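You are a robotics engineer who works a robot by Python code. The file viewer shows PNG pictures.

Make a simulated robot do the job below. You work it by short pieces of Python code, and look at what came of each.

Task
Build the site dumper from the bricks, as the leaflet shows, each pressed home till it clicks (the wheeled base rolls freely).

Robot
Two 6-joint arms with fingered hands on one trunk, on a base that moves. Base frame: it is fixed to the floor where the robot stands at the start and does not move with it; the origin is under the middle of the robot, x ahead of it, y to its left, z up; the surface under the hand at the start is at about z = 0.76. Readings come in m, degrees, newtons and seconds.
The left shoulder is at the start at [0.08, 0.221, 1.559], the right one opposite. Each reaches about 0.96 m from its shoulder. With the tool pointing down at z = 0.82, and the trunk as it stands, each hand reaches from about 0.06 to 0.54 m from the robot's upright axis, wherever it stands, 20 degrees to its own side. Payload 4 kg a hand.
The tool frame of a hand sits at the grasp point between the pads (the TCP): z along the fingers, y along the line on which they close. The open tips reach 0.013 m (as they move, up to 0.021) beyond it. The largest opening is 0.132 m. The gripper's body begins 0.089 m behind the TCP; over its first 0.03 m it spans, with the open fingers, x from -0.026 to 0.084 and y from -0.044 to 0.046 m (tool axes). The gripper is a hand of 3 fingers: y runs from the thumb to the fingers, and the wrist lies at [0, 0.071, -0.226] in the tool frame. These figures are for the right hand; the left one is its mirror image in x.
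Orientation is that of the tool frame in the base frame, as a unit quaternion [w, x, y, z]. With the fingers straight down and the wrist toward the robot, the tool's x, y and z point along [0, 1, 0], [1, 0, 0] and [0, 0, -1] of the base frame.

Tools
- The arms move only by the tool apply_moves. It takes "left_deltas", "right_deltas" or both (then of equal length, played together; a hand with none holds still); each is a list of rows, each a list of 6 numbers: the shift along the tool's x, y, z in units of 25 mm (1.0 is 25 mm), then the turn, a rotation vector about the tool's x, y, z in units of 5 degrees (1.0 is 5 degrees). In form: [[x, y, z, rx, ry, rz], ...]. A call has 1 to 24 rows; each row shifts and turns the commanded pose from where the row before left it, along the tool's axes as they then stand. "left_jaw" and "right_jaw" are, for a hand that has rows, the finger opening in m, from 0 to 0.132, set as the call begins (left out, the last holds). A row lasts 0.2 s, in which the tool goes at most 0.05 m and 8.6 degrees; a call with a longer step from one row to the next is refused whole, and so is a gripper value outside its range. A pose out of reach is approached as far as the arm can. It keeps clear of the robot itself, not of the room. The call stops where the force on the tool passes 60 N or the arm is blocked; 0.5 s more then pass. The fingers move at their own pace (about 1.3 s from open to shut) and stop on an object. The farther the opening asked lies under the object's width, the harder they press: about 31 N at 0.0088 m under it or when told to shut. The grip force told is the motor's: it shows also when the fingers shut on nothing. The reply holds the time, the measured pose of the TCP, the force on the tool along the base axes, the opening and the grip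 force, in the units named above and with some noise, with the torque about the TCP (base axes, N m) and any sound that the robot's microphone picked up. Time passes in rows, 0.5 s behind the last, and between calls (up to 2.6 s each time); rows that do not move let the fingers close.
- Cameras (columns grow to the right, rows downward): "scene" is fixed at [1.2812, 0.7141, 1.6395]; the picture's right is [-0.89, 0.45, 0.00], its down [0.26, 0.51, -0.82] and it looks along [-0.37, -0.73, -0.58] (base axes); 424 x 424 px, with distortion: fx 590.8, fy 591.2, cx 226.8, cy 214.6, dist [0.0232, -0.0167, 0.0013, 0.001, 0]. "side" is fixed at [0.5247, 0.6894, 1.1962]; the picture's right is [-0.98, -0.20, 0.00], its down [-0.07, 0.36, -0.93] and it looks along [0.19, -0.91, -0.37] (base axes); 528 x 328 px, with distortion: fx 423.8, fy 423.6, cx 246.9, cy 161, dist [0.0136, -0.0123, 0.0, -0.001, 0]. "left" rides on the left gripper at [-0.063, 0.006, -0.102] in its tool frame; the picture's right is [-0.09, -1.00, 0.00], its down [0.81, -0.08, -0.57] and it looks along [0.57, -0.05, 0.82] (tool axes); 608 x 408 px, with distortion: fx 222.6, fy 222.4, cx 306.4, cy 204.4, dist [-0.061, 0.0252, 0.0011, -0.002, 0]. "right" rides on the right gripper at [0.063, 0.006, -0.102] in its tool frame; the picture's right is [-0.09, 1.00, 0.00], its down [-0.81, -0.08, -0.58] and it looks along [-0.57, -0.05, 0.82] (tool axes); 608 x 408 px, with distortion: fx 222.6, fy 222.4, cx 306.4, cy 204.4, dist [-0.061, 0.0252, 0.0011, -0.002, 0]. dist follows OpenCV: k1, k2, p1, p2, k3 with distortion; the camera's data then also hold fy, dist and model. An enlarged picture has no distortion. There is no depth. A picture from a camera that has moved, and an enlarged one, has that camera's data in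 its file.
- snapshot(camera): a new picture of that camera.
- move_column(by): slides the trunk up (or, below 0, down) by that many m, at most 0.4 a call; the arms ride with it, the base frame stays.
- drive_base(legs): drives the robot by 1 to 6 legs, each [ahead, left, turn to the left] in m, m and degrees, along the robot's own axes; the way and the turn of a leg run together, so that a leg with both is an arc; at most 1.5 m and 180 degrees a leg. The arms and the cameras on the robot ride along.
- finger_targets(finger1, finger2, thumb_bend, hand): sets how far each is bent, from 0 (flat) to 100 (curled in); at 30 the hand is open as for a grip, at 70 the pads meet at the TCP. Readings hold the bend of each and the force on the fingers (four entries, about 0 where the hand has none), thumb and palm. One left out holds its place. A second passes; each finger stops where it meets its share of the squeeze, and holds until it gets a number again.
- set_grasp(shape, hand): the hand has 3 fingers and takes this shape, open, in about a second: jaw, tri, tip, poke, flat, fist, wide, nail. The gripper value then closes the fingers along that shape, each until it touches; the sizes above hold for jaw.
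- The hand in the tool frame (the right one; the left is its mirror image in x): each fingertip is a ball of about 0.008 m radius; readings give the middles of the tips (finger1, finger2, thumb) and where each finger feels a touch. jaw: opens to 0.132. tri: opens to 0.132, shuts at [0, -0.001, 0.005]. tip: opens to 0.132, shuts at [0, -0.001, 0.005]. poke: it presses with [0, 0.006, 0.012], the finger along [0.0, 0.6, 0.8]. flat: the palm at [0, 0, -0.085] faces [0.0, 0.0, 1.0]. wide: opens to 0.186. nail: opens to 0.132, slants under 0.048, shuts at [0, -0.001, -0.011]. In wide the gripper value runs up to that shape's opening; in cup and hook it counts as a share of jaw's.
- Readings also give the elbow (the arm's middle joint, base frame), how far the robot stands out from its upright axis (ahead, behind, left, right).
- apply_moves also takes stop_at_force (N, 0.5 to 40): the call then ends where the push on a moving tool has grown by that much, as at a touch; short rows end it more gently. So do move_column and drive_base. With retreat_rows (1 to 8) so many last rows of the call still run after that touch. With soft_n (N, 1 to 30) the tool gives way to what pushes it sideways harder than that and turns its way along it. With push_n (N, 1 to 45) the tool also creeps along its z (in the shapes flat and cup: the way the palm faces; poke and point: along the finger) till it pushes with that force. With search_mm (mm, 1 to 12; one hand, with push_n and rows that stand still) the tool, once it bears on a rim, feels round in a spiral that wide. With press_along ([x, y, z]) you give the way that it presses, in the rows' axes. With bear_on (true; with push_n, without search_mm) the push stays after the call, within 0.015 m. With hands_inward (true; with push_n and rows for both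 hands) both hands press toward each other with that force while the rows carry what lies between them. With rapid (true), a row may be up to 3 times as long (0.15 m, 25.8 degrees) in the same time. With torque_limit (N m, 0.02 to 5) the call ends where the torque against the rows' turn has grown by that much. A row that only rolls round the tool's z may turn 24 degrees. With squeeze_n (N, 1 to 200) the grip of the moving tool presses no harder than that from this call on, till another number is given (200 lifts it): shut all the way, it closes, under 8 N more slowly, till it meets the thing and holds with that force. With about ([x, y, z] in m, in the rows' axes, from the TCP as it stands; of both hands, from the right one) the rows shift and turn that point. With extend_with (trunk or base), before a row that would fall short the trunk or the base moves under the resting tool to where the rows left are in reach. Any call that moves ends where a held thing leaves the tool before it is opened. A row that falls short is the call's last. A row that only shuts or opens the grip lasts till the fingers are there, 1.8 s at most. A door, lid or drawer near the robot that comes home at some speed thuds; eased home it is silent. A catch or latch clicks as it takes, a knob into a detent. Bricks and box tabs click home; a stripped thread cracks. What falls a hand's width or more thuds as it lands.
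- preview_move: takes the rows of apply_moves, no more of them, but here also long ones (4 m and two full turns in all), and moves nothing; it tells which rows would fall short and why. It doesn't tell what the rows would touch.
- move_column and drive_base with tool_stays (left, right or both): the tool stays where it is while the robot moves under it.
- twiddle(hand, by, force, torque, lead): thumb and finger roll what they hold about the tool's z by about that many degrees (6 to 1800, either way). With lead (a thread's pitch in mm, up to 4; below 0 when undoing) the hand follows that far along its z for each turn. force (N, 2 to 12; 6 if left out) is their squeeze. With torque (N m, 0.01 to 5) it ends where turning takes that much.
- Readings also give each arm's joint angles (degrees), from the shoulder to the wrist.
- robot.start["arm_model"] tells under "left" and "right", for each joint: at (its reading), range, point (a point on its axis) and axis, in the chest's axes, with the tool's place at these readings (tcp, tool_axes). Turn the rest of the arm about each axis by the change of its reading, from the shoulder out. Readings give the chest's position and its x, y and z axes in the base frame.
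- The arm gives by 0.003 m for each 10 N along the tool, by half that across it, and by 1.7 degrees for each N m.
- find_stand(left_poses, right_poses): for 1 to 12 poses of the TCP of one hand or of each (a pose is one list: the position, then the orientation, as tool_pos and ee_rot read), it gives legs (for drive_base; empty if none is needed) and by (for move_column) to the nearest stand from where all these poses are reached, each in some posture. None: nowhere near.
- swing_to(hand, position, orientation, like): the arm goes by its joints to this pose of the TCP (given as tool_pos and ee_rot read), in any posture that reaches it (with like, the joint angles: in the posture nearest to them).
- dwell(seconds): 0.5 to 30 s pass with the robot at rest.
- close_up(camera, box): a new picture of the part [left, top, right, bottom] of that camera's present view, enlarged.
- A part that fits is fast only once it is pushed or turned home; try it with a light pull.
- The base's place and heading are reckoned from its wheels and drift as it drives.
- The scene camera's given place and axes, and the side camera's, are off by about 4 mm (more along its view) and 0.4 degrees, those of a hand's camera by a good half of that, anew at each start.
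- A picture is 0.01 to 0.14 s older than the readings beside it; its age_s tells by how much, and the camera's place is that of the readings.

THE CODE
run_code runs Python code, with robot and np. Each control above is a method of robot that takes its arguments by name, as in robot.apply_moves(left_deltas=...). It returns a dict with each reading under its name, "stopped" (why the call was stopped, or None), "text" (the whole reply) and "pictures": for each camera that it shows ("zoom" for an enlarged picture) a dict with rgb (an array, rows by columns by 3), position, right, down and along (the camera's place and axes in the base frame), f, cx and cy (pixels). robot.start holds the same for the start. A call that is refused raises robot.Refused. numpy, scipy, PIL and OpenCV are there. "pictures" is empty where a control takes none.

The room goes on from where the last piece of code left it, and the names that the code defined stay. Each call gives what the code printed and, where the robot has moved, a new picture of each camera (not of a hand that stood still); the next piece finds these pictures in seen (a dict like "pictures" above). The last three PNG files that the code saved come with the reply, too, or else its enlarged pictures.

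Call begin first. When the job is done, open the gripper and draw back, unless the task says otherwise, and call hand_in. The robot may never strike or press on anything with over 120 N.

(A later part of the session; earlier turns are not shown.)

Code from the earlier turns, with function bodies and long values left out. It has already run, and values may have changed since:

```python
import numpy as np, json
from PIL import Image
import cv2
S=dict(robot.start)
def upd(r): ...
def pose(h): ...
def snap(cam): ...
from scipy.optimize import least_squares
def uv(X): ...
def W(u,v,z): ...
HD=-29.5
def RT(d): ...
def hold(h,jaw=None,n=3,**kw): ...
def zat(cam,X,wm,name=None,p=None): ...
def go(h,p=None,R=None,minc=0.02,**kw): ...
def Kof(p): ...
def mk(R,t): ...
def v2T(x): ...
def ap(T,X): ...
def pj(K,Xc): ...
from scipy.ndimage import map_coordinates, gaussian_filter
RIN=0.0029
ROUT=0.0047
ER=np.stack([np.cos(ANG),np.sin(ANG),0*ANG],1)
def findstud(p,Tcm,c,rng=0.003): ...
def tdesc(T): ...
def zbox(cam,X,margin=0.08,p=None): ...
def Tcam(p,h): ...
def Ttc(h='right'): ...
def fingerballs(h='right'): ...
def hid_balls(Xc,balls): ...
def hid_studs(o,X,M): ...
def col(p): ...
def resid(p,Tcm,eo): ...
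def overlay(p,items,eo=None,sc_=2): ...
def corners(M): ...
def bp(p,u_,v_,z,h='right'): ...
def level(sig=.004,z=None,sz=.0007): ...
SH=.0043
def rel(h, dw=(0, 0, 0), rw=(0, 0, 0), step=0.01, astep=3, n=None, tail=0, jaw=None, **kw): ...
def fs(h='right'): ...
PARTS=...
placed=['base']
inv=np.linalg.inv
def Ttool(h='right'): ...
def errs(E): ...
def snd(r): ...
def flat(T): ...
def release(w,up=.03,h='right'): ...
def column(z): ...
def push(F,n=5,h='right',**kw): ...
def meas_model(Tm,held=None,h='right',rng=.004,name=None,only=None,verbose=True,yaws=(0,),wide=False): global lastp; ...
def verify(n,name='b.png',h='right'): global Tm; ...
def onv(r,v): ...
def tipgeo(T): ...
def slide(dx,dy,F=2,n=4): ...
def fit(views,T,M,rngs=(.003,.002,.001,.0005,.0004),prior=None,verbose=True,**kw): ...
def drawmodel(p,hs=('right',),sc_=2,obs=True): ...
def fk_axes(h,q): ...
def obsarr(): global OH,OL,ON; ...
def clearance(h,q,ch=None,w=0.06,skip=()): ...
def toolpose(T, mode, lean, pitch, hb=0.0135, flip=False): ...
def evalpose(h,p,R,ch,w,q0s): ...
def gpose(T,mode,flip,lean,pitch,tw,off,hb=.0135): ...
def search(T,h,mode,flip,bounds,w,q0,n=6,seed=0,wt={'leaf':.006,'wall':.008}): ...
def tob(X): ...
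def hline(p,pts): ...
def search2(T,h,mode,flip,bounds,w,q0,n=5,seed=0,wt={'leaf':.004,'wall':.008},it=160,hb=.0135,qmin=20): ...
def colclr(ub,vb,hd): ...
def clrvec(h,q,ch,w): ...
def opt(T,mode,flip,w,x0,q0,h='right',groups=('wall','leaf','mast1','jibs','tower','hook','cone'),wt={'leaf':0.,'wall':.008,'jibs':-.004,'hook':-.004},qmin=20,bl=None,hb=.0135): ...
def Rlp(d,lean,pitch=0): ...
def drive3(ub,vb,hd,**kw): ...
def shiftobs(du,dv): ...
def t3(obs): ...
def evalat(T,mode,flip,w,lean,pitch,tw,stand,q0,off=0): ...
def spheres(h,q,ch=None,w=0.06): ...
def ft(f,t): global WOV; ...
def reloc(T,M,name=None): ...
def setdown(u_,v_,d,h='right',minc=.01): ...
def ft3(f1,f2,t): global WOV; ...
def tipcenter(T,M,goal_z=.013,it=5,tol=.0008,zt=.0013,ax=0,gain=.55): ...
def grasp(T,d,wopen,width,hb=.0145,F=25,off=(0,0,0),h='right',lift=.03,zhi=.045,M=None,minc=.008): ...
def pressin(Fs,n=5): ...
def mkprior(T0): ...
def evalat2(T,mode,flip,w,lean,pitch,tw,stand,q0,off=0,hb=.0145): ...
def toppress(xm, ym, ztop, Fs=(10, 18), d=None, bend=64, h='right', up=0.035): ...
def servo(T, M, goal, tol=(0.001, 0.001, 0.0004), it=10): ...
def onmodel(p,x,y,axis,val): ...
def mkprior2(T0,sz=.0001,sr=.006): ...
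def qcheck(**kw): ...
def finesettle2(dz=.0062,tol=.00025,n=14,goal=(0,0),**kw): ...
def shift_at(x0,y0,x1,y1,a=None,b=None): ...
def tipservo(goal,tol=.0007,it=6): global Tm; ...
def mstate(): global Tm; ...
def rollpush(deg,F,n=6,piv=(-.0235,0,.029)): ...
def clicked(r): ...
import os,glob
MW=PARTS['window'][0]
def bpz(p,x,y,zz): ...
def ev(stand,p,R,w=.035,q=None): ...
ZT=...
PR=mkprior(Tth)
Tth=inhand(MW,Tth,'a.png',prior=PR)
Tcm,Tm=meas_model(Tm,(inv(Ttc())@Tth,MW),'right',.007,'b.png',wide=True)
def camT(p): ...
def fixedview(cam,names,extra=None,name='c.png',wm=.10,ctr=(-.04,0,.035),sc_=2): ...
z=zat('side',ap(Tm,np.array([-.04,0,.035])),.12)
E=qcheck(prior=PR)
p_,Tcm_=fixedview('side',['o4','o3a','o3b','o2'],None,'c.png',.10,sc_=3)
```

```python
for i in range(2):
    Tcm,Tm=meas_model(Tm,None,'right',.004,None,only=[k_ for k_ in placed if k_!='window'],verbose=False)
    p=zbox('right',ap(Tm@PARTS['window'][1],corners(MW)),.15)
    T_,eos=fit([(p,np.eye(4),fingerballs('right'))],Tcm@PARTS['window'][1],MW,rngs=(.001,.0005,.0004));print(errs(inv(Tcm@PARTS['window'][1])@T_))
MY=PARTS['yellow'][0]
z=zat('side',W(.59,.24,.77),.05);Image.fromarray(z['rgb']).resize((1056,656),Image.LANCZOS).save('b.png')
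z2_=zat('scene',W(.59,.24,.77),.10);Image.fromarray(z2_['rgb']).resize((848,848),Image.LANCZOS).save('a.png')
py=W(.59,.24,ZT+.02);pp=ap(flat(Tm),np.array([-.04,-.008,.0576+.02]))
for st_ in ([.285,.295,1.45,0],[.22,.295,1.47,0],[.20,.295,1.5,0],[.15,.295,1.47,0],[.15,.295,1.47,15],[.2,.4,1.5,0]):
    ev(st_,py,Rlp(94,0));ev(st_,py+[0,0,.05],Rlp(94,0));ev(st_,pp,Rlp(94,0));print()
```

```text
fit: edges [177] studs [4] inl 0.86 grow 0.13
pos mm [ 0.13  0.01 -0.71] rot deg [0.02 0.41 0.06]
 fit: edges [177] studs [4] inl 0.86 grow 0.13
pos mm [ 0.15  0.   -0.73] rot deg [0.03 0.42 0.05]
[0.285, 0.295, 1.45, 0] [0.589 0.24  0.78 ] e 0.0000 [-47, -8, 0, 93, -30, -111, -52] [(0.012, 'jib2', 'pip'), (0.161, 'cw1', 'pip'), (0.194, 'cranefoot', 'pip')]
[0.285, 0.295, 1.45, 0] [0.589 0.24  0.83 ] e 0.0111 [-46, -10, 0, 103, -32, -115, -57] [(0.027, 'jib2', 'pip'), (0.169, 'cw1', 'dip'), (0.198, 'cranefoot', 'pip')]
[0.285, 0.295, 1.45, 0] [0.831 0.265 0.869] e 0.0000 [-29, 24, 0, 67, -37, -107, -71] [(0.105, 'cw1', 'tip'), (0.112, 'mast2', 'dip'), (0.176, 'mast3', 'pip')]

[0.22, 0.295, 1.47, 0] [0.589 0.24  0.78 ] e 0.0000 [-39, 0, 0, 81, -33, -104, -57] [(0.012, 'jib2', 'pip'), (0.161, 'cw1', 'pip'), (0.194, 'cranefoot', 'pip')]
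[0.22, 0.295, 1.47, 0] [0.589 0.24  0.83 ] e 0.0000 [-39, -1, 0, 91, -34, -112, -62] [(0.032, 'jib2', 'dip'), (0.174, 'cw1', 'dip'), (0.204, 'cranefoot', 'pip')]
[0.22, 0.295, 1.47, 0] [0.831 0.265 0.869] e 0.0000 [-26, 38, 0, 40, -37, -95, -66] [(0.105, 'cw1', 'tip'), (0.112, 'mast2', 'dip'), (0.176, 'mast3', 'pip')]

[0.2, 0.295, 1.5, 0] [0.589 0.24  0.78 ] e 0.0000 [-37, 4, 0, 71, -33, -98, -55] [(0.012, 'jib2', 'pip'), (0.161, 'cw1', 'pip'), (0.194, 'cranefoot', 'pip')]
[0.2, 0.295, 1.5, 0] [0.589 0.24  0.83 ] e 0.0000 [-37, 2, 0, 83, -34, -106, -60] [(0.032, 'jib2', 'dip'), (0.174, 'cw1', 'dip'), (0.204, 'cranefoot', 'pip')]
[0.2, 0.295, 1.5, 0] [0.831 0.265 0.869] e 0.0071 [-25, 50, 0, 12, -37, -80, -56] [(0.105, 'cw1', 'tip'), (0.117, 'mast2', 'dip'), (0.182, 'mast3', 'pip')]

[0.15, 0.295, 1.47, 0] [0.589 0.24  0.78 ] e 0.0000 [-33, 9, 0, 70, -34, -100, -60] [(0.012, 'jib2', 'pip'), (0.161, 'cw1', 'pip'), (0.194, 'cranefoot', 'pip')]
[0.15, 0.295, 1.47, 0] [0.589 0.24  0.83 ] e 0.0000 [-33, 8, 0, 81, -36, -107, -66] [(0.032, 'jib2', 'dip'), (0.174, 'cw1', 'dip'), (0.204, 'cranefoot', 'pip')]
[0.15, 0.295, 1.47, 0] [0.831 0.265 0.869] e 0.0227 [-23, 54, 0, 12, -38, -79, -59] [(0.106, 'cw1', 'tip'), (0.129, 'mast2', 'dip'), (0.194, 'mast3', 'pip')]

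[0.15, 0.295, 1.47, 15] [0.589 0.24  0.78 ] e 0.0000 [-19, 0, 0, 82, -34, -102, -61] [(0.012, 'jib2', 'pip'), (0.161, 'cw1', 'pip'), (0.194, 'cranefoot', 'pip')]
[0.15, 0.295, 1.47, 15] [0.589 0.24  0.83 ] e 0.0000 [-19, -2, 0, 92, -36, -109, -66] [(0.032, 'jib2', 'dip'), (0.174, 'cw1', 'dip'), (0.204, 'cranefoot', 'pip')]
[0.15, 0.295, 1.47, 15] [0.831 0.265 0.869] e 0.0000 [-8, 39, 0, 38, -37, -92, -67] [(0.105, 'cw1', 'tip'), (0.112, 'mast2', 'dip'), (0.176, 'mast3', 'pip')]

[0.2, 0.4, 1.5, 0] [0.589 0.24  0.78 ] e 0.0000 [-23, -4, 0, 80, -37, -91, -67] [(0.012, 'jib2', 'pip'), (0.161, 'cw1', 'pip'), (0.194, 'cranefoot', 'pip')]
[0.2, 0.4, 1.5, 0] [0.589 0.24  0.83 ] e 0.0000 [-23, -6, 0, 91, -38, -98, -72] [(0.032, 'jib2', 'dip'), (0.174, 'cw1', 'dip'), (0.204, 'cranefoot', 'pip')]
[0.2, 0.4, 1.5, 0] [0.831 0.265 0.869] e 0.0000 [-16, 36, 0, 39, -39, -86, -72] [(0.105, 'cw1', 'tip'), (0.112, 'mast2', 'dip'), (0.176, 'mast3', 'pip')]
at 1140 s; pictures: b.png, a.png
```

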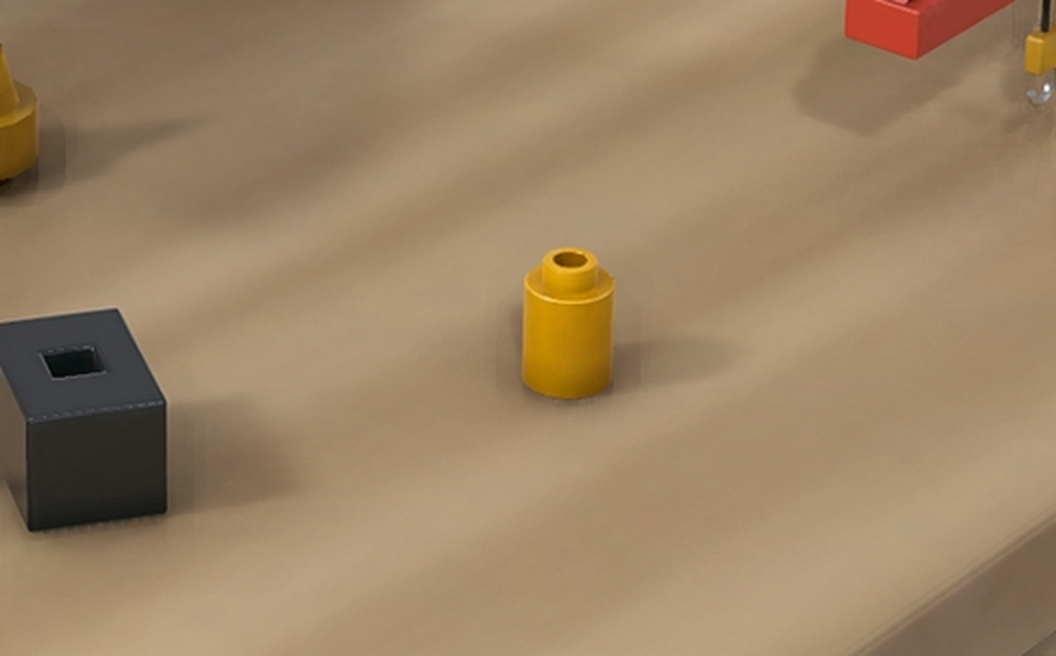

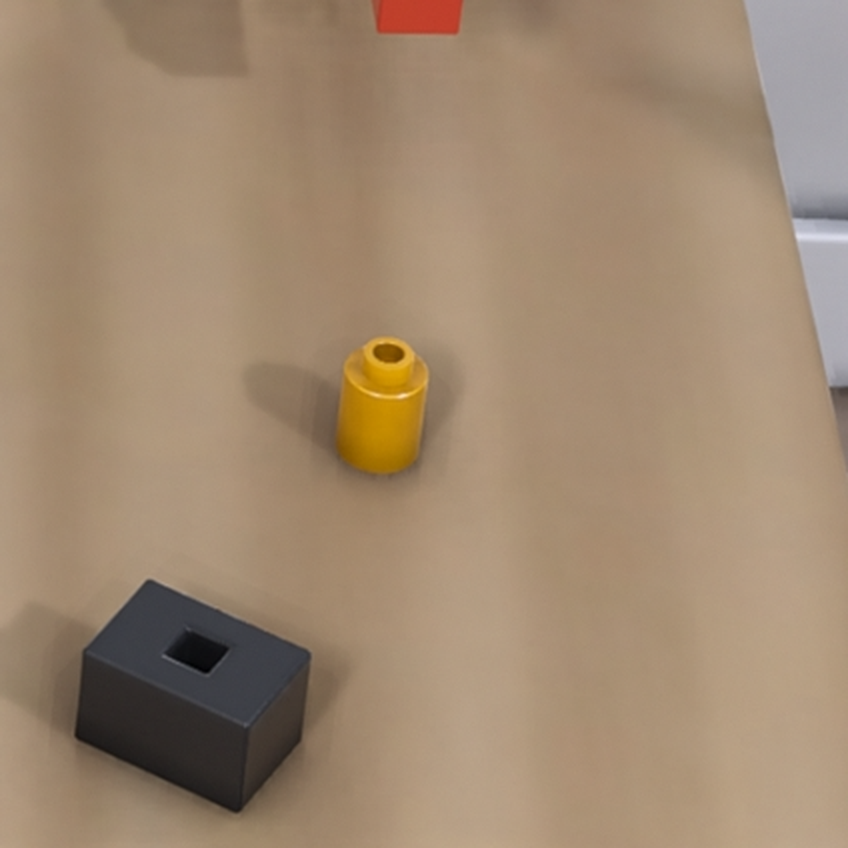

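```python
for st_ in ([.25,.33,1.48,0],[.24,.33,1.48,5]):
    for d_ in (30,45,60):
        ev(st_,py,Rlp(d_,0));ev(st_,py+[0,0,.06],Rlp(d_,0));ev(st_,py+[0,0,.13],Rlp(d_,5))
    ev(st_,pp,Rlp(94,0));ev(st_,pp+[0,0,.04],Rlp(94,0));ev(st_,W(.82,.26,.92),Rlp(90,8));print()
print(uv(pose('right')[0]),S['chest position'])
```

```text
[0.25, 0.33, 1.48, 0] [0.589 0.24  0.78 ] e 0.0162 [-27, -3, 0, 81, -2, -115, -4] [(0.037, 'jib2', 'pip'), (0.142, 'cw1', 'pip'), (0.22, 'cranefoot', 'box')]
[0.25, 0.33, 1.48, 0] [0.589 0.24  0.84 ] e 0.0496 [-27, -10, 0, 97, -2, -115, -4] [(0.037, 'jib2', 'pip'), (0.153, 'cw1', 'dip'), (0.235, 'jibs', 'wrist')]
[0.25, 0.33, 1.48, 0] [0.589 0.24  0.91 ] e 0.0686 [-28, -18, 0, 115, -4, -115, -3] [(0.061, 'jib2', 'tip'), (0.186, 'cw1', 'tip'), (0.238, 'jibs', 'wrist')]
[0.25, 0.33, 1.48, 0] [0.589 0.24  0.78 ] e 0.0113 [-30, -2, 0, 81, -11, -115, -17] [(0.025, 'jib2', 'pip'), (0.155, 'cw1', 'pip'), (0.222, 'cranefoot', 'box')]
[0.25, 0.33, 1.48, 0] [0.589 0.24  0.84 ] e 0.0442 [-28, -10, 0, 97, -12, -115, -20] [(0.022, 'jib2', 'pip'), (0.16, 'cw1', 'dip'), (0.222, 'cranefoot', 'pip')]
[0.25, 0.33, 1.48, 0] [0.589 0.24  0.91 ] e 0.0640 [-29, -17, 0, 114, -13, -115, -20] [(0.054, 'jib2', 'tip'), (0.188, 'cw1', 'tip'), (0.235, 'cranefoot', 'dip')]
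[0.25, 0.33, 1.48, 0] [0.589 0.24  0.78 ] e 0.0004 [-33, -2, 0, 82, -19, -115, -30] [(0.019, 'jib2', 'pip'), (0.166, 'cw1', 'dip'), (0.213, 'cranefoot', 'pip')]
[0.25, 0.33, 1.48, 0] [0.589 0.24  0.84 ] e 0.0323 [-31, -9, 0, 97, -20, -115, -35] [(0.023, 'jib2', 'pip'), (0.168, 'cw1', 'tip'), (0.211, 'cranefoot', 'pip')]
[0.25, 0.33, 1.48, 0] [0.589 0.24  0.91 ] e 0.0529 [-31, -16, 0, 114, -22, -115, -37] [(0.055, 'jib2', 'tip'), (0.192, 'cw1', 'tip'), (0.227, 'cranefoot', 'pip')]
[0.25, 0.33, 1.48, 0] [0.831 0.265 0.869] e 0.0000 [-24, 28, 0, 55, -37, -98, -70] [(0.105, 'cw1', 'tip'), (0.112, 'mast2', 'dip'), (0.176, 'mast3', 'pip')]
[0.25, 0.33, 1.48, 0] [0.831 0.265 0.909] e 0.0000 [-24, 27, 0, 64, -38, -104, -75] [(0.127, 'mast2', 'tip'), (0.136, 'cw1', 'tip'), (0.192, 'mast3', 'dip')]
[0.25, 0.33, 1.48, 0] [0.819 0.26  0.92 ] e 0.0000 [-25, 20, 0, 76, -40, -105, -70] [(0.142, 'cw1', 'tip'), (0.143, 'mast2', 'tip'), (0.206, 'mast3', 'dip')]

[0.24, 0.33, 1.48, 5] [0.589 0.24  0.78 ] e 0.0164 [-21, -4, 0, 83, -2, -115, -4] [(0.037, 'jib2', 'pip'), (0.142, 'cw1', 'pip'), (0.22, 'cranefoot', 'box')]
[0.24, 0.33, 1.48, 5] [0.589 0.24  0.84 ] e 0.0490 [-21, -12, 0, 99, -3, -115, -5] [(0.037, 'jib2', 'pip'), (0.154, 'cw1', 'dip'), (0.235, 'jibs', 'wrist')]
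[0.24, 0.33, 1.48, 5] [0.589 0.24  0.91 ] e 0.0675 [-22, -19, 0, 116, -4, -115, -4] [(0.061, 'jib2', 'tip'), (0.187, 'cw1', 'tip'), (0.239, 'jibs', 'wrist')]
[0.24, 0.33, 1.48, 5] [0.589 0.24  0.78 ] e 0.0113 [-24, -4, 0, 83, -11, -115, -18] [(0.025, 'jib2', 'pip'), (0.155, 'cw1', 'pip'), (0.222, 'cranefoot', 'box')]
[0.24, 0.33, 1.48, 5] [0.589 0.24  0.84 ] e 0.0435 [-23, -11, 0, 99, -12, -115, -21] [(0.023, 'jib2', 'pip'), (0.161, 'cw1', 'dip'), (0.222, 'cranefoot', 'pip')]
[0.24, 0.33, 1.48, 5] [0.589 0.24  0.91 ] e 0.0627 [-24, -19, 0, 116, -14, -115, -21] [(0.055, 'jib2', 'tip'), (0.188, 'cw1', 'tip'), (0.235, 'jibs', 'box')]
[0.24, 0.33, 1.48, 5] [0.589 0.24  0.78 ] e 0.0004 [-27, -4, 0, 84, -19, -115, -30] [(0.019, 'jib2', 'pip'), (0.166, 'cw1', 'dip'), (0.213, 'cranefoot', 'pip')]
[0.24, 0.33, 1.48, 5] [0.589 0.24  0.84 ] e 0.0316 [-26, -10, 0, 99, -20, -115, -35] [(0.023, 'jib2', 'pip'), (0.168, 'cw1', 'tip'), (0.211, 'cranefoot', 'pip')]
[0.24, 0.33, 1.48, 5] [0.589 0.24  0.91 ] e 0.0516 [-26, -17, 0, 115, -23, -115, -37] [(0.056, 'jib2', 'tip'), (0.193, 'cw1', 'tip'), (0.228, 'cranefoot', 'pip')]
[0.24, 0.33, 1.48, 5] [0.831 0.265 0.869] e 0.0000 [-19, 26, 0, 59, -38, -99, -72] [(0.105, 'cw1', 'tip'), (0.112, 'mast2', 'dip'), (0.176, 'mast3', 'pip')]
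[0.24, 0.33, 1.48, 5] [0.831 0.265 0.909] e 0.0000 [-19, 25, 0, 67, -39, -105, -76] [(0.127, 'mast2', 'tip'), (0.136, 'cw1', 'tip'), (0.192, 'mast3', 'dip')]
[0.24, 0.33, 1.48, 5] [0.819 0.26  0.92 ] e 0.0000 [-20, 19, 0, 79, -41, -106, -70] [(0.142, 'cw1', 'tip'), (0.143, 'mast2', 'tip'), (0.206, 'mast3', 'dip')]

[0.8393 0.2683 0.9015] [0.4779, 0.0762, 1.5241]
at 1140 s; pictures: none, as the robot has not moved
```

```python
def ray(p,x,y): 
    d=np.array(p['along'])+np.array(p['right'])*(x-p['cx'])/p['f']+np.array(p['down'])*(y-p['cy'])/p['f'];return np.array(p['position']),d/np.linalg.norm(d)
def tri2(rs):
    A_=sum(np.eye(3)-np.outer(d,d) for o,d in rs);b_=sum((np.eye(3)-np.outer(d,d))@o for o,d in rs);X=np.linalg.solve(A_,b_);return X,[round(float(np.linalg.norm(np.cross(X-o,d))),4) for o,d in rs]
X,e=tri2([ray(z2_,460/2,33/2),ray(z,917/2,58/2)]);print('jib corner',uv(X),e)
X,e=tri2([ray(z2_,379/2,33/2),ray(z,846/2,39/2)]);print('jib corner',uv(X),e)
X,e=tri2([ray(z2_,389/2,352/2),ray(z,570/2,259/2)]);print('yellow stud',uv(X),e)
z3_=zat('side',W(.585,.12,.80),.14);Image.fromarray(z3_['rgb']).resize((1056,656),Image.LANCZOS).save('b.png')
```

```text
jib corner [0.5749 0.1454 0.7906] [0.0014, 0.0014]
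jib corner [0.5907 0.145  0.7896] [0.0012, 0.0012]
yellow stud [0.5941 0.2232 0.774 ] [0.0012, 0.0012]
at 1140 s; pictures: b.png
```

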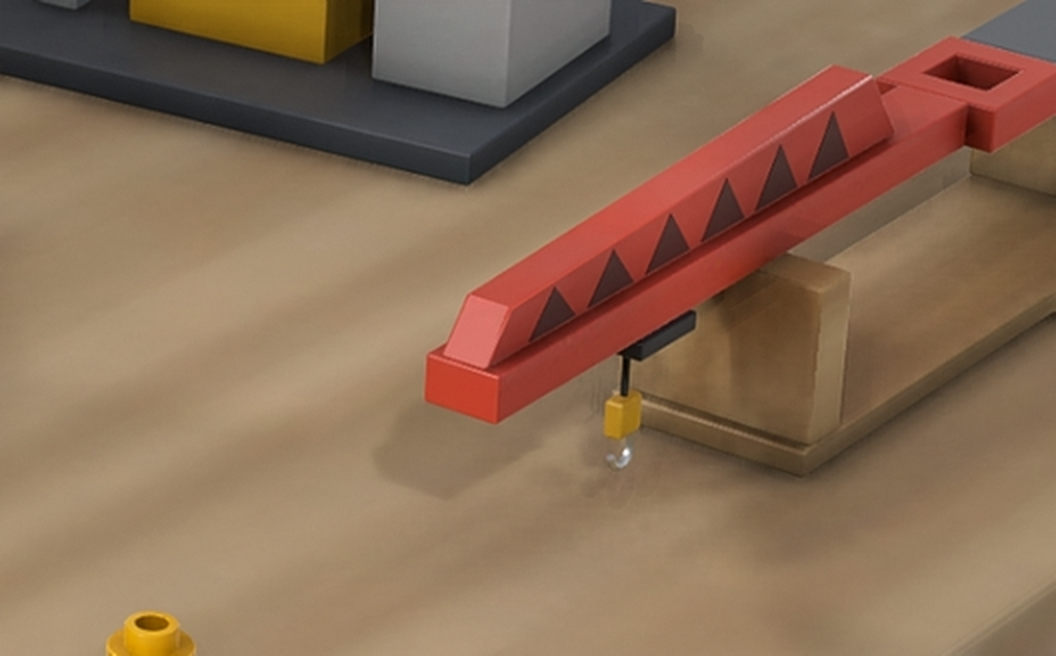

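```python
go('right',W(.83,.27,.925),Rlp(90,8),minc=.02);hold('right',.032,6);fs()
drive3(.24,.33,HD+5,tool_stays='right')
r=upd(robot.move_column(by=float(1.49-S['chest position'][2]),tool_stays='right'));print(r['stopped'],S['chest position'],uv(pose('right')[0]),S['right_joint angles'])
Tcm,Tm=meas_model(Tm,None,'right',.008,None,wide=True)
go('right',W(.70,.26,.905),Rlp(92,12),minc=.02)
go('right',W(.60,.243,.845),Rlp(92,3),minc=.015,step=.02);hold('right',None,2)
z=zat('right',W(.592,.24,.772),.09);zY=z;Image.fromarray(z['rgb']).resize((1216,816),Image.LANCZOS).save('a.png');print(S['right_joint angles'])
```

```text
right t 1141.3 p [ 0.8516 -0.1744  0.9244] z [ 0.118 -0.068 -0.991] yaw_y 60.83 F [0.1, 0.3, -0.7] w 0.0786 gf 0.0 stop None
  F [0.1, 0.0, 0.1] M [0.02, -0.01, -0.02] w 0.032 gf 0.2 ff [0.0, 0.0, 0.0, 0.0, 0.0, 0.0] tips [[0.0125, 0.0235, 0.0042], [-0.012, 0.0231, 0.0043], [0.0008, -0.0244, 0.0036]] uv [0.8271 0.2673 0.9244]
turned None
drove None (array([0.2385, 0.3271]), -24.3) [] hand [0.824  0.268  0.9236]
None [0.3713, 0.1681, 1.491] [0.8242 0.268  0.9235] [-21.1, 19.9, 0.0, 75.9, -40.4, -105.5, -68.7]
 wide search: shift mm [ 0.5 -1.5  0. ] yaw 0 score 4.25 vs 1.92
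 model: studs 20 / 20 err 0.43 1.1 [0.8404 0.2253 0.7923] -86.25 [ 0.004 -0.     1.   ] 
right t 1152.5 p [ 0.737  -0.1195  0.9063] z [ 0.182 -0.102 -0.978] yaw_y 62.5 F [-0.7, -0.8, 0.6] w 0.032 gf 0.0 stop None
right t 1154.3 p [ 0.6405 -0.0821  0.8458] z [ 0.045 -0.025 -0.999] yaw_y 62.68 F [0.7, 0.9, -0.5] w 0.032 gf 0.0 stop None
[-33.9, -9.6, 0.0, 98.6, -35.0, -109.9, -57.9]
at 1155 s; pictures: scene, right, left, side, a.png
```

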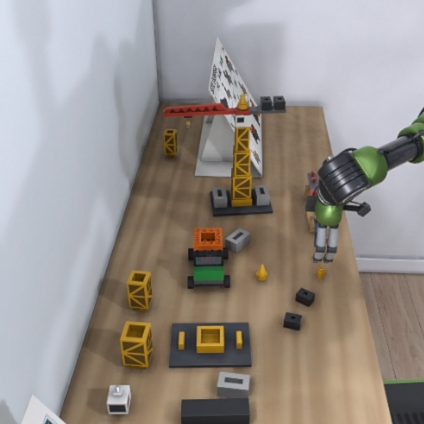

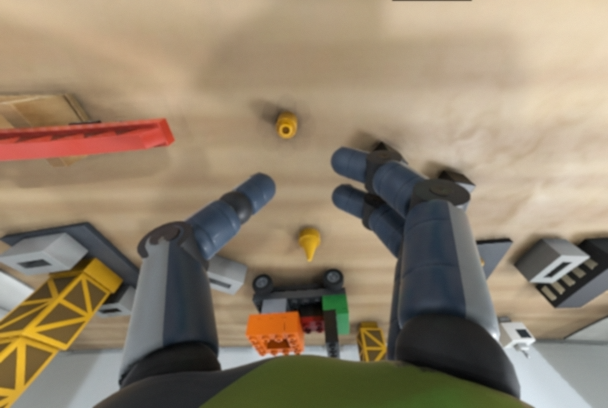

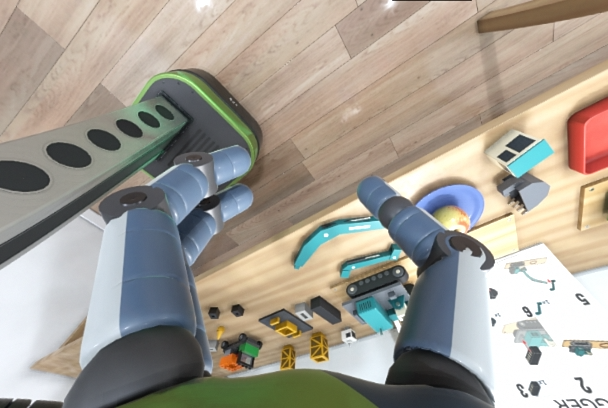

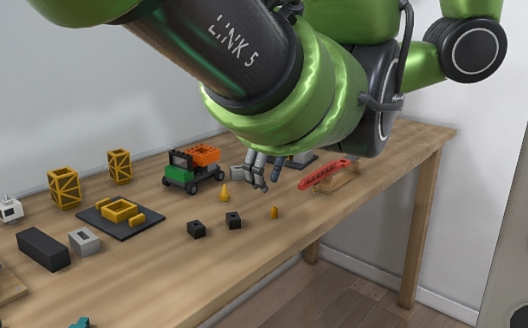

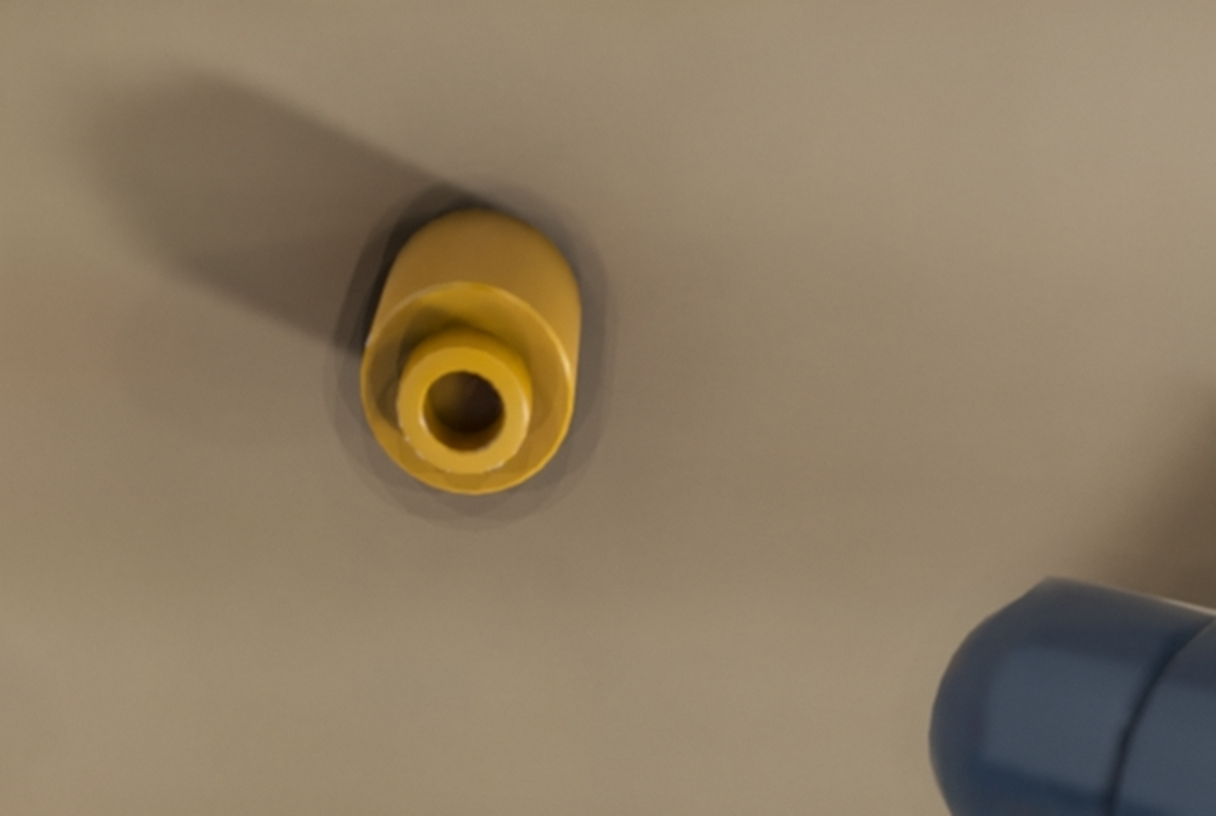

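```python
print(ROUT,RIN)
RY=.0078;HY=.0192
def cylpts(o,R_=None):
    R_=R_ or RY;a0=np.arctan2(o[1],o[0]);al=np.arccos(min(1,R_/max(np.hypot(*o[:2]),1e-6)));X=[];Tn=[];sil=[];N=[];kd=[]
    def add(a,r,z,t,s,k_): X.append([r*np.cos(a),r*np.sin(a),z]);Tn.append(t);sil.append(s);N.append([np.cos(a),np.sin(a),0]);kd.append(k_)
    tg=lambda a:[-np.sin(a),np.cos(a),0]
    for a in np.linspace(-np.pi,np.pi,48,endpoint=False): add(a0+a,R_,HY,tg(a0+a),abs(a)>al,0)
    for a in np.linspace(-al,al,25): add(a0+a,R_,0,tg(a0+a),True,1)
    for s in(-1,1):
        for z_ in np.linspace(.002,HY-.002,8): add(a0+s*al,R_,z_,[0,0,1],True,2)
    return map(np.array,(X,Tn,sil,N,kd))
def observe_cyl(p,Tcm,rng,balls=()):
    K=Kof(p);H,Wd=p['rgb'].shape[:2];o=inv(Tcm)[:3,3];X,Tn,sil,N,kd=cylpts(o);Xc=ap(Tcm,X)
    q=pj(K,Xc);vis=~hid_studs(o,X,MY)&~hid_balls(Xc,balls)&(q[:,0]>4)&(q[:,1]>4)&(q[:,0]<Wd-5)&(q[:,1]<H-5)
    X,Tn,sil,N,kd,q=X[vis],Tn[vis],sil[vis],N[vis],kd[vis],q[vis];ppm=K[0,0]/np.median(Xc[:,2])
    t=pj(K,ap(Tcm,X+Tn*1e-4))-q;t/=np.linalg.norm(t,axis=1)[:,None];n=np.c_[-t[:,1],t[:,0]]
    R_=max(2.5,rng*ppm);s=np.arange(-R_-2,R_+2.01,.25);c=col(p)
    G=q[:,None,None,:]+n[:,None,None,:]*s[None,:,None,None]+t[:,None,None,:]*np.array([-2,-1,0,1,2])[None,None,:,None]
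    pr_=np.stack([map_coordinates(c[...,k_],[G[...,1],G[...,0]],order=1,mode='nearest').mean(2) for k_ in range(3)],-1)
    li=np.exp(pr_);li=li/li.mean((1,2),keepdims=True);d=(li[:,8:]-li[:,:-8])[:,4:-4];g=np.sqrt((d.mean(2)**2)+3*((d-d.mean(2,keepdims=True))**2).sum(2));ss=s[8:-8]
    m=MY['mask'](pr_);A,B=m[:,16:],m[:,:-16];g=g*np.where(sil[:,None],np.where(A^B,1,np.where(A&B,.4,.1)),np.where(A&B,1,.2))
    j=(g*np.exp(-.5*(ss/R_)**2)).argmax(1);gm=g[np.arange(len(j)),j];ok=(gm>.035)&(j>0)&(j<len(ss)-1)
    eo=dict(X=X[ok],N=N[ok],n=n[ok],q=(q+n*ss[j][:,None])[ok],w=(np.clip(gm/.2,.3,1)*np.where(sil,1,.4))[ok],kd=kd[ok],ppm=ppm)
    f=findstud(p,Tcm,MY['studs'][0],max(rng,.0008));eo['SX']=np.array([MY['studs'][0]] if f and f[1]>.2 else []).reshape(-1,3);eo['SQ']=np.array([f[0]] if f and f[1]>.2 else []).reshape(-1,2)
    return eo
def fitcyl(p,Tc,T,prior,balls=(),rngs=(.002,.001,.0005,.0004),gs=.0002,name=None,verbose=True):
    g=0.
    for rng in rngs:
        eo=observe_cyl(p,Tc@T,rng,balls)
        def f(x):
            T2=T@v2T(np.r_[x[:5],0]);e=dict(eo);e['X']=eo['X']+eo['N']*x[5];r=resid(p,Tc@T2,e);c=max(1,rng/.0006);r=np.sign(r)*c*np.sqrt(np.log1p((r/c)**2))
            return np.r_[r,x[:3]/.005,x[3:5]/.15,x[5]/gs,prior(T2)]
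        s=least_squares(f,np.zeros(6)+1e-7,x_scale=[.001]*3+[.02]*2+[.0002],max_nfev=30);T=T@v2T(np.r_[s.x[:5],0]);g=s.x[5]
    e=dict(eo);e['X']=eo['X']+eo['N']*g;r=resid(p,Tc@T,e)
    if verbose: print(' cyl fit: edges',np.bincount(eo['kd'],minlength=3),'stud',len(eo['SX']),'inl',(np.abs(r)<1.5).mean().round(2),'grow %.2f'%(g*1e3))
    if name:
        im_=overlay(p,[],eo);K=Kof(p)
        for r_,z_ in((RY+g,0),(RY+g,HY),(ROUT,HY+SH),(RIN,HY+SH)): cv2.polylines(im_,[(((pj(K,ap(Tc@T,ER*r_+[0,0,z_]))+.5)*2-.5)*16).astype('int32')],True,(0,0,255),1,cv2.LINE_AA,4)
        Image.fromarray(im_).save(name)
    return T
c=bp(zY,464/2,409/2,ZT+.0235);TY=mk(np.eye(3),[c[0],c[1],ZT])
TY=fitcyl(zY,inv(Tcam(zY,'right')),TY,level(.002,ZT,.0005),name='a.png');print(tdesc(TY))
pr_=snap('right');print('jib tip',uv(bp(pr_,174,142,.80)),uv(bp(pr_,166,119,.80)))
```

```text
0.0047 0.0029
 cyl fit: edges [47 25 16] stud 1 inl 0.98 grow -0.03
(array([0.5885, 0.2318, 0.7602]), np.float64(29.5), array([-0.001,  0.002,  1.   ]))
jib tip [0.5866 0.1558 0.8   ] [0.5711 0.1572 0.8   ]
at 1155 s; pictures: a.png
```

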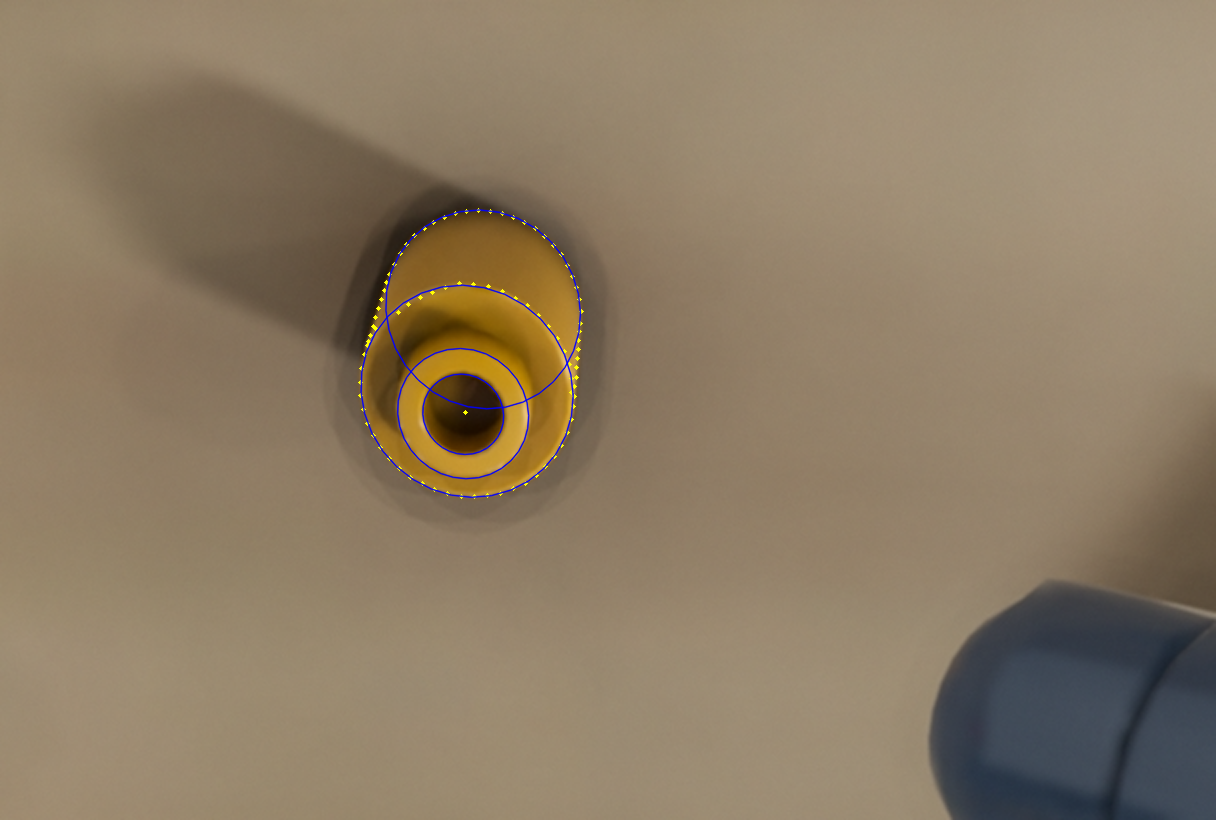

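```python
OH[ON.index('jib2')][1]=.152
def ycorn(): return np.array([[a*.009,b*.009,z_] for a in(-1,1) for b in(-1,1) for z_ in(0,.024)])
def locY(name=None,sz=.0007,verbose=False):
    global TY
    p=zbox('right',ap(TY,ycorn()),.5);Tc=inv(Tcam(p,'right'));TY=fitcyl(p,Tc,TY,level(.002,ZT,sz),fingerballs('right'),rngs=(.003,.002,.001,.0005,.0004),gs=.0001,name=name,verbose=verbose);return Ttc()@Tc@TY
def servoY(goal,tol=(.0004,.0005,.0006),it=10):
    for i in range(it):
        Tt=locY();e=Tt[:3,3]-goal;print(' part in tool',(Tt[:3,3]*1e3).round(2),tdesc(TY)[0])
        if (np.abs(e)<tol).all(): return Tt,True
        rel('right',pose('right')[1]@e*(1 if np.linalg.norm(e)>.003 else .55),step=.005,tail=2)
    return Tt,False
Rg=RT(92);go('right',TY[:3,3]+[0,0,.05]-Rg@np.array([0,.0035,0]),Rg,minc=.008,step=.01);hold('right',None,2)
print(S['right_joint angles'],clearance('right',np.array(S['right_joint angles']),w=.032)[:2])
Tt,ok=servoY(np.array([0,.0035,.036]),tol=(.001,.001,.002))
Tt=locY('a.png',verbose=True);fs()
z=zat('scene',W(.585,.2,.80),.14);Image.fromarray(z['rgb']).resize((848,848),Image.LANCZOS).save('b.png')
```

```text
right t 1156.1 p [ 0.6252 -0.0916  0.8112] z [-0.002 -0.001 -1.   ] yaw_y 62.23 F [0.3, 0.0, 0.5] w 0.032 gf 0.0 stop None
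[-31.6, -9.7, 0.0, 92.9, -33.4, -106.1, -57.8] [(0.024, 'jib2', 'pip'), (0.108, 'table', 'prox')]
 part in tool [ 0.16  2.84 50.07] [0.5875 0.2309 0.7598]
 part in tool [ 0.02  3.13 35.48] [0.5877 0.2311 0.7598]
 cyl fit: edges [41 25 13] stud 1 inl 1.0 grow -0.03
  F [-0.9, -0.5, 0.2] M [0.01, -0.03, -0.01] w 0.032 gf 0.0 ff [0.0, 0.1, 0.0, 0.0, 0.0, 0.1] tips [[0.0125, 0.0235, 0.0042], [-0.012, 0.0231, 0.0043], [0.0008, -0.0244, 0.0036]] uv [0.5888 0.2278 0.7958]
at 1158 s; pictures: scene, right, side, a.png, b.png
```

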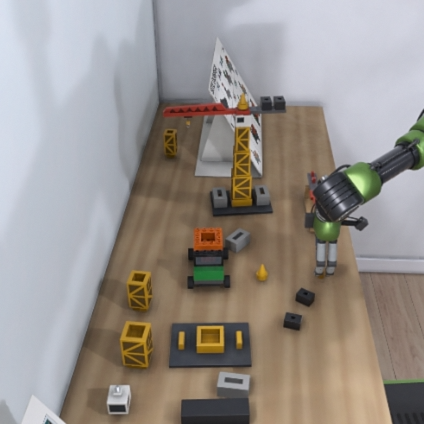

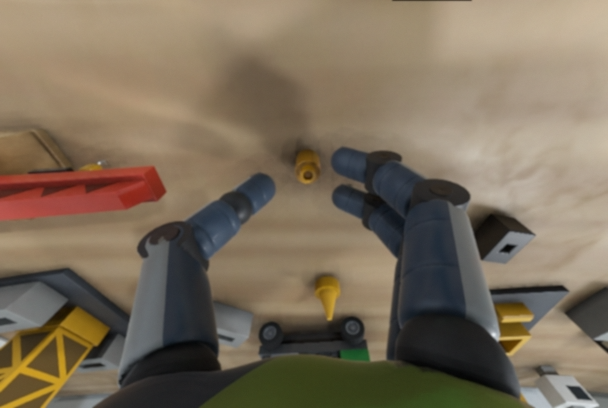

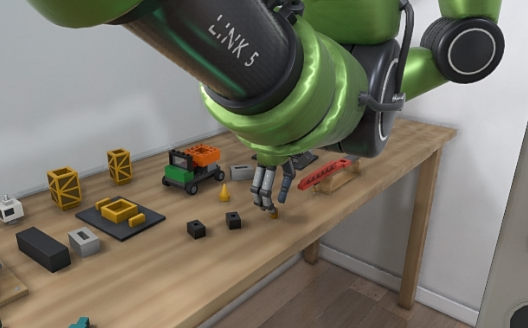

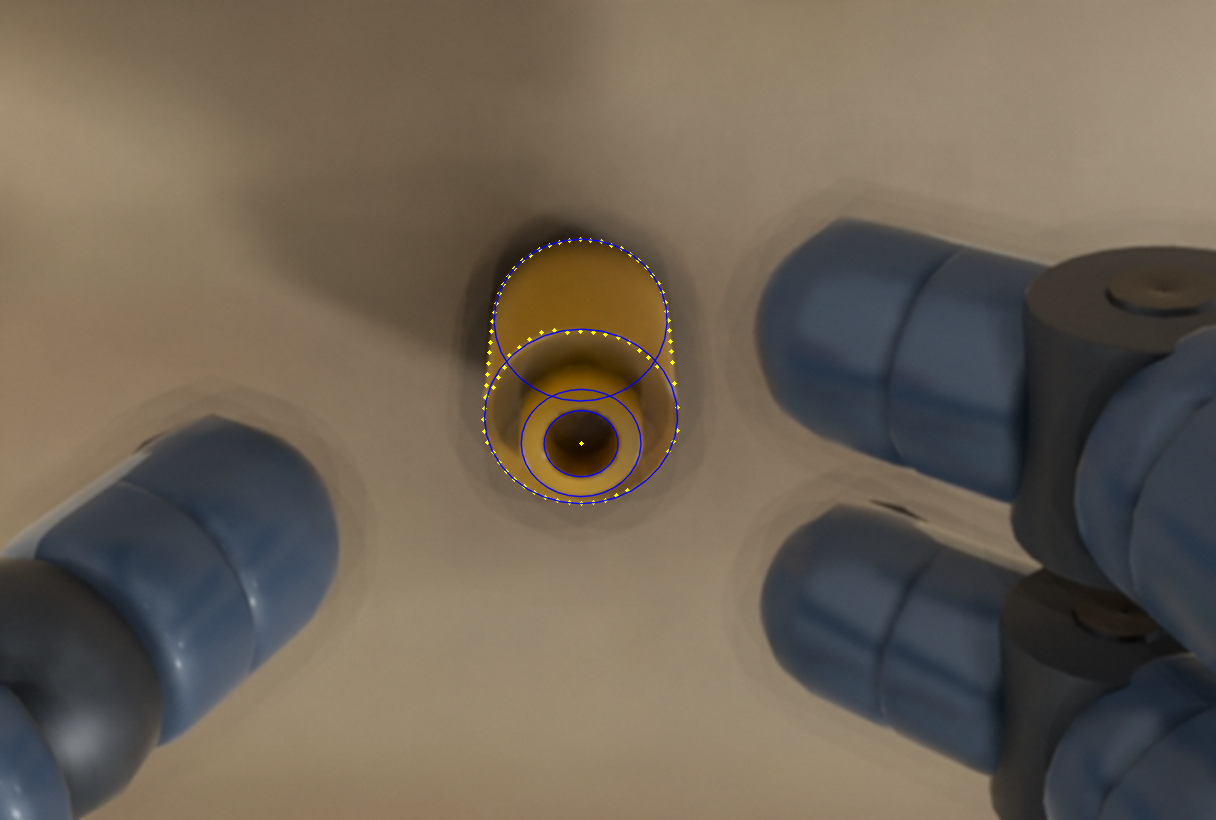

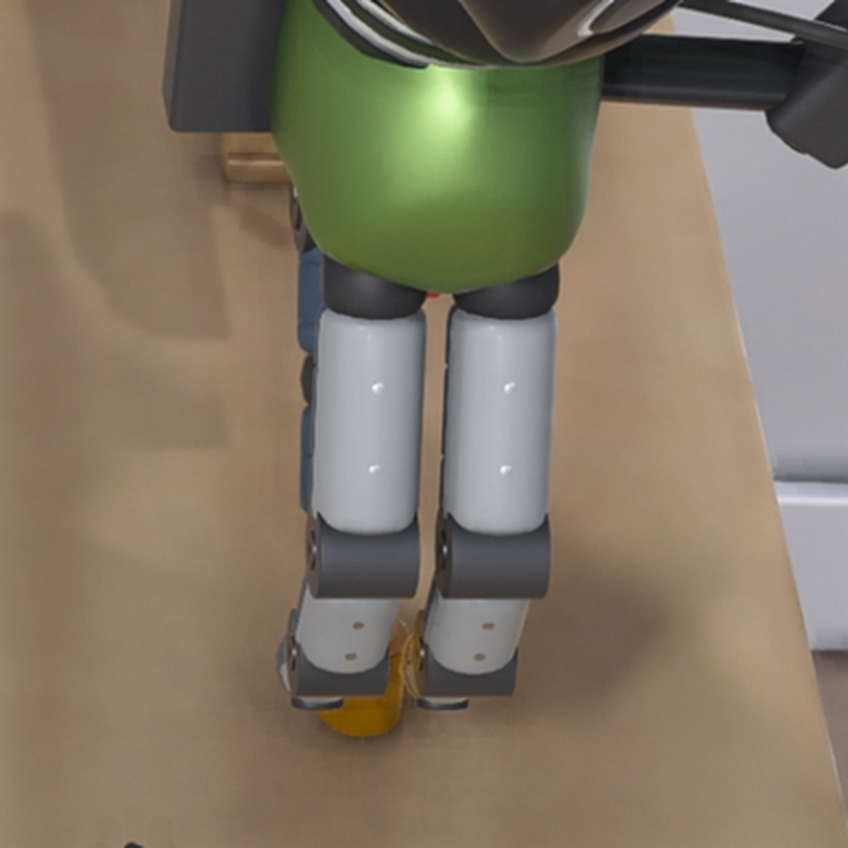

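```python
Tt,ok=servoY(np.array([0,.0032,.0198]));print(ok);fs();TthY0=Tt.copy()
r=hold('right',0.,10,squeeze_n=4);fs();print(S['right_touch'],snd(r))
def inhandY(prior,name=None,verbose=True):
    global Tth
    p=zbox('right',ap(Ttool('right')@Tth,ycorn()),.5);Tth=fitcyl(p,inv(Ttc()),Tth,prior,fingerballs('right'),rngs=(.002,.001,.0005,.0004),gs=.0001,name=name,verbose=verbose)
    if verbose: print('in hand mm',(Tth[:3,3]*1e3).round(2),'axis',Tth[:3,2].round(3))
    return Tth
Tth=TthY0.copy();z0=TthY0[2,3]
inhandY(lambda T:np.array([(T[2,3]-z0)/.0003]),'a.png')
z=zat('side',TY[:3,3]+[0,0,.015],.06);Image.fromarray(z['rgb']).resize((1056,656),Image.LANCZOS).save('b.png')
```

```text
part in tool [ 0.03  3.12 35.48] [0.5877 0.2311 0.7598]
 part in tool [ 0.42  3.14 20.14] [0.5877 0.2327 0.7592]
 part in tool [ 0.46  3.1  20.04] [0.5877 0.2327 0.7593]
 part in tool [-0.25  3.52 19.39] [0.5876 0.2312 0.7595]
True
  F [-0.7, 0.3, 0.7] M [0.04, 0.01, -0.01] w 0.032 gf 0.1 ff [0.0, 0.0, 0.1, 0.0, 0.1, 0.1] tips [[0.0125, 0.0235, 0.0042], [-0.012, 0.0231, 0.0043], [0.0008, -0.0244, 0.0036]] uv [0.5872 0.2282 0.7804]
  F [1.2, 0.5, 0.5] M [0.01, 0.01, -0.01] w 0.0043 gf 3.7 ff [3.4, 1.5, 0.0, 0.1, 4.4, 0.1] tips [[0.0115, 0.0107, 0.0053], [-0.0129, 0.0072, 0.0042], [-0.0001, -0.0129, 0.0044]] uv [0.5871 0.2281 0.7804]
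[[0.0074, 0.0062, 0.0056], [-0.0056, 0.0055, 0.0057], [0.0003, -0.0063, 0.004]] []
 cyl fit: edges [22 11  2] stud 1 inl 1.0 grow -0.04
in hand mm [-0.61  1.61 19.41] axis [ 0.031  0.018 -0.999]
at 1164 s; pictures: scene, right, side, a.png, b.png
```

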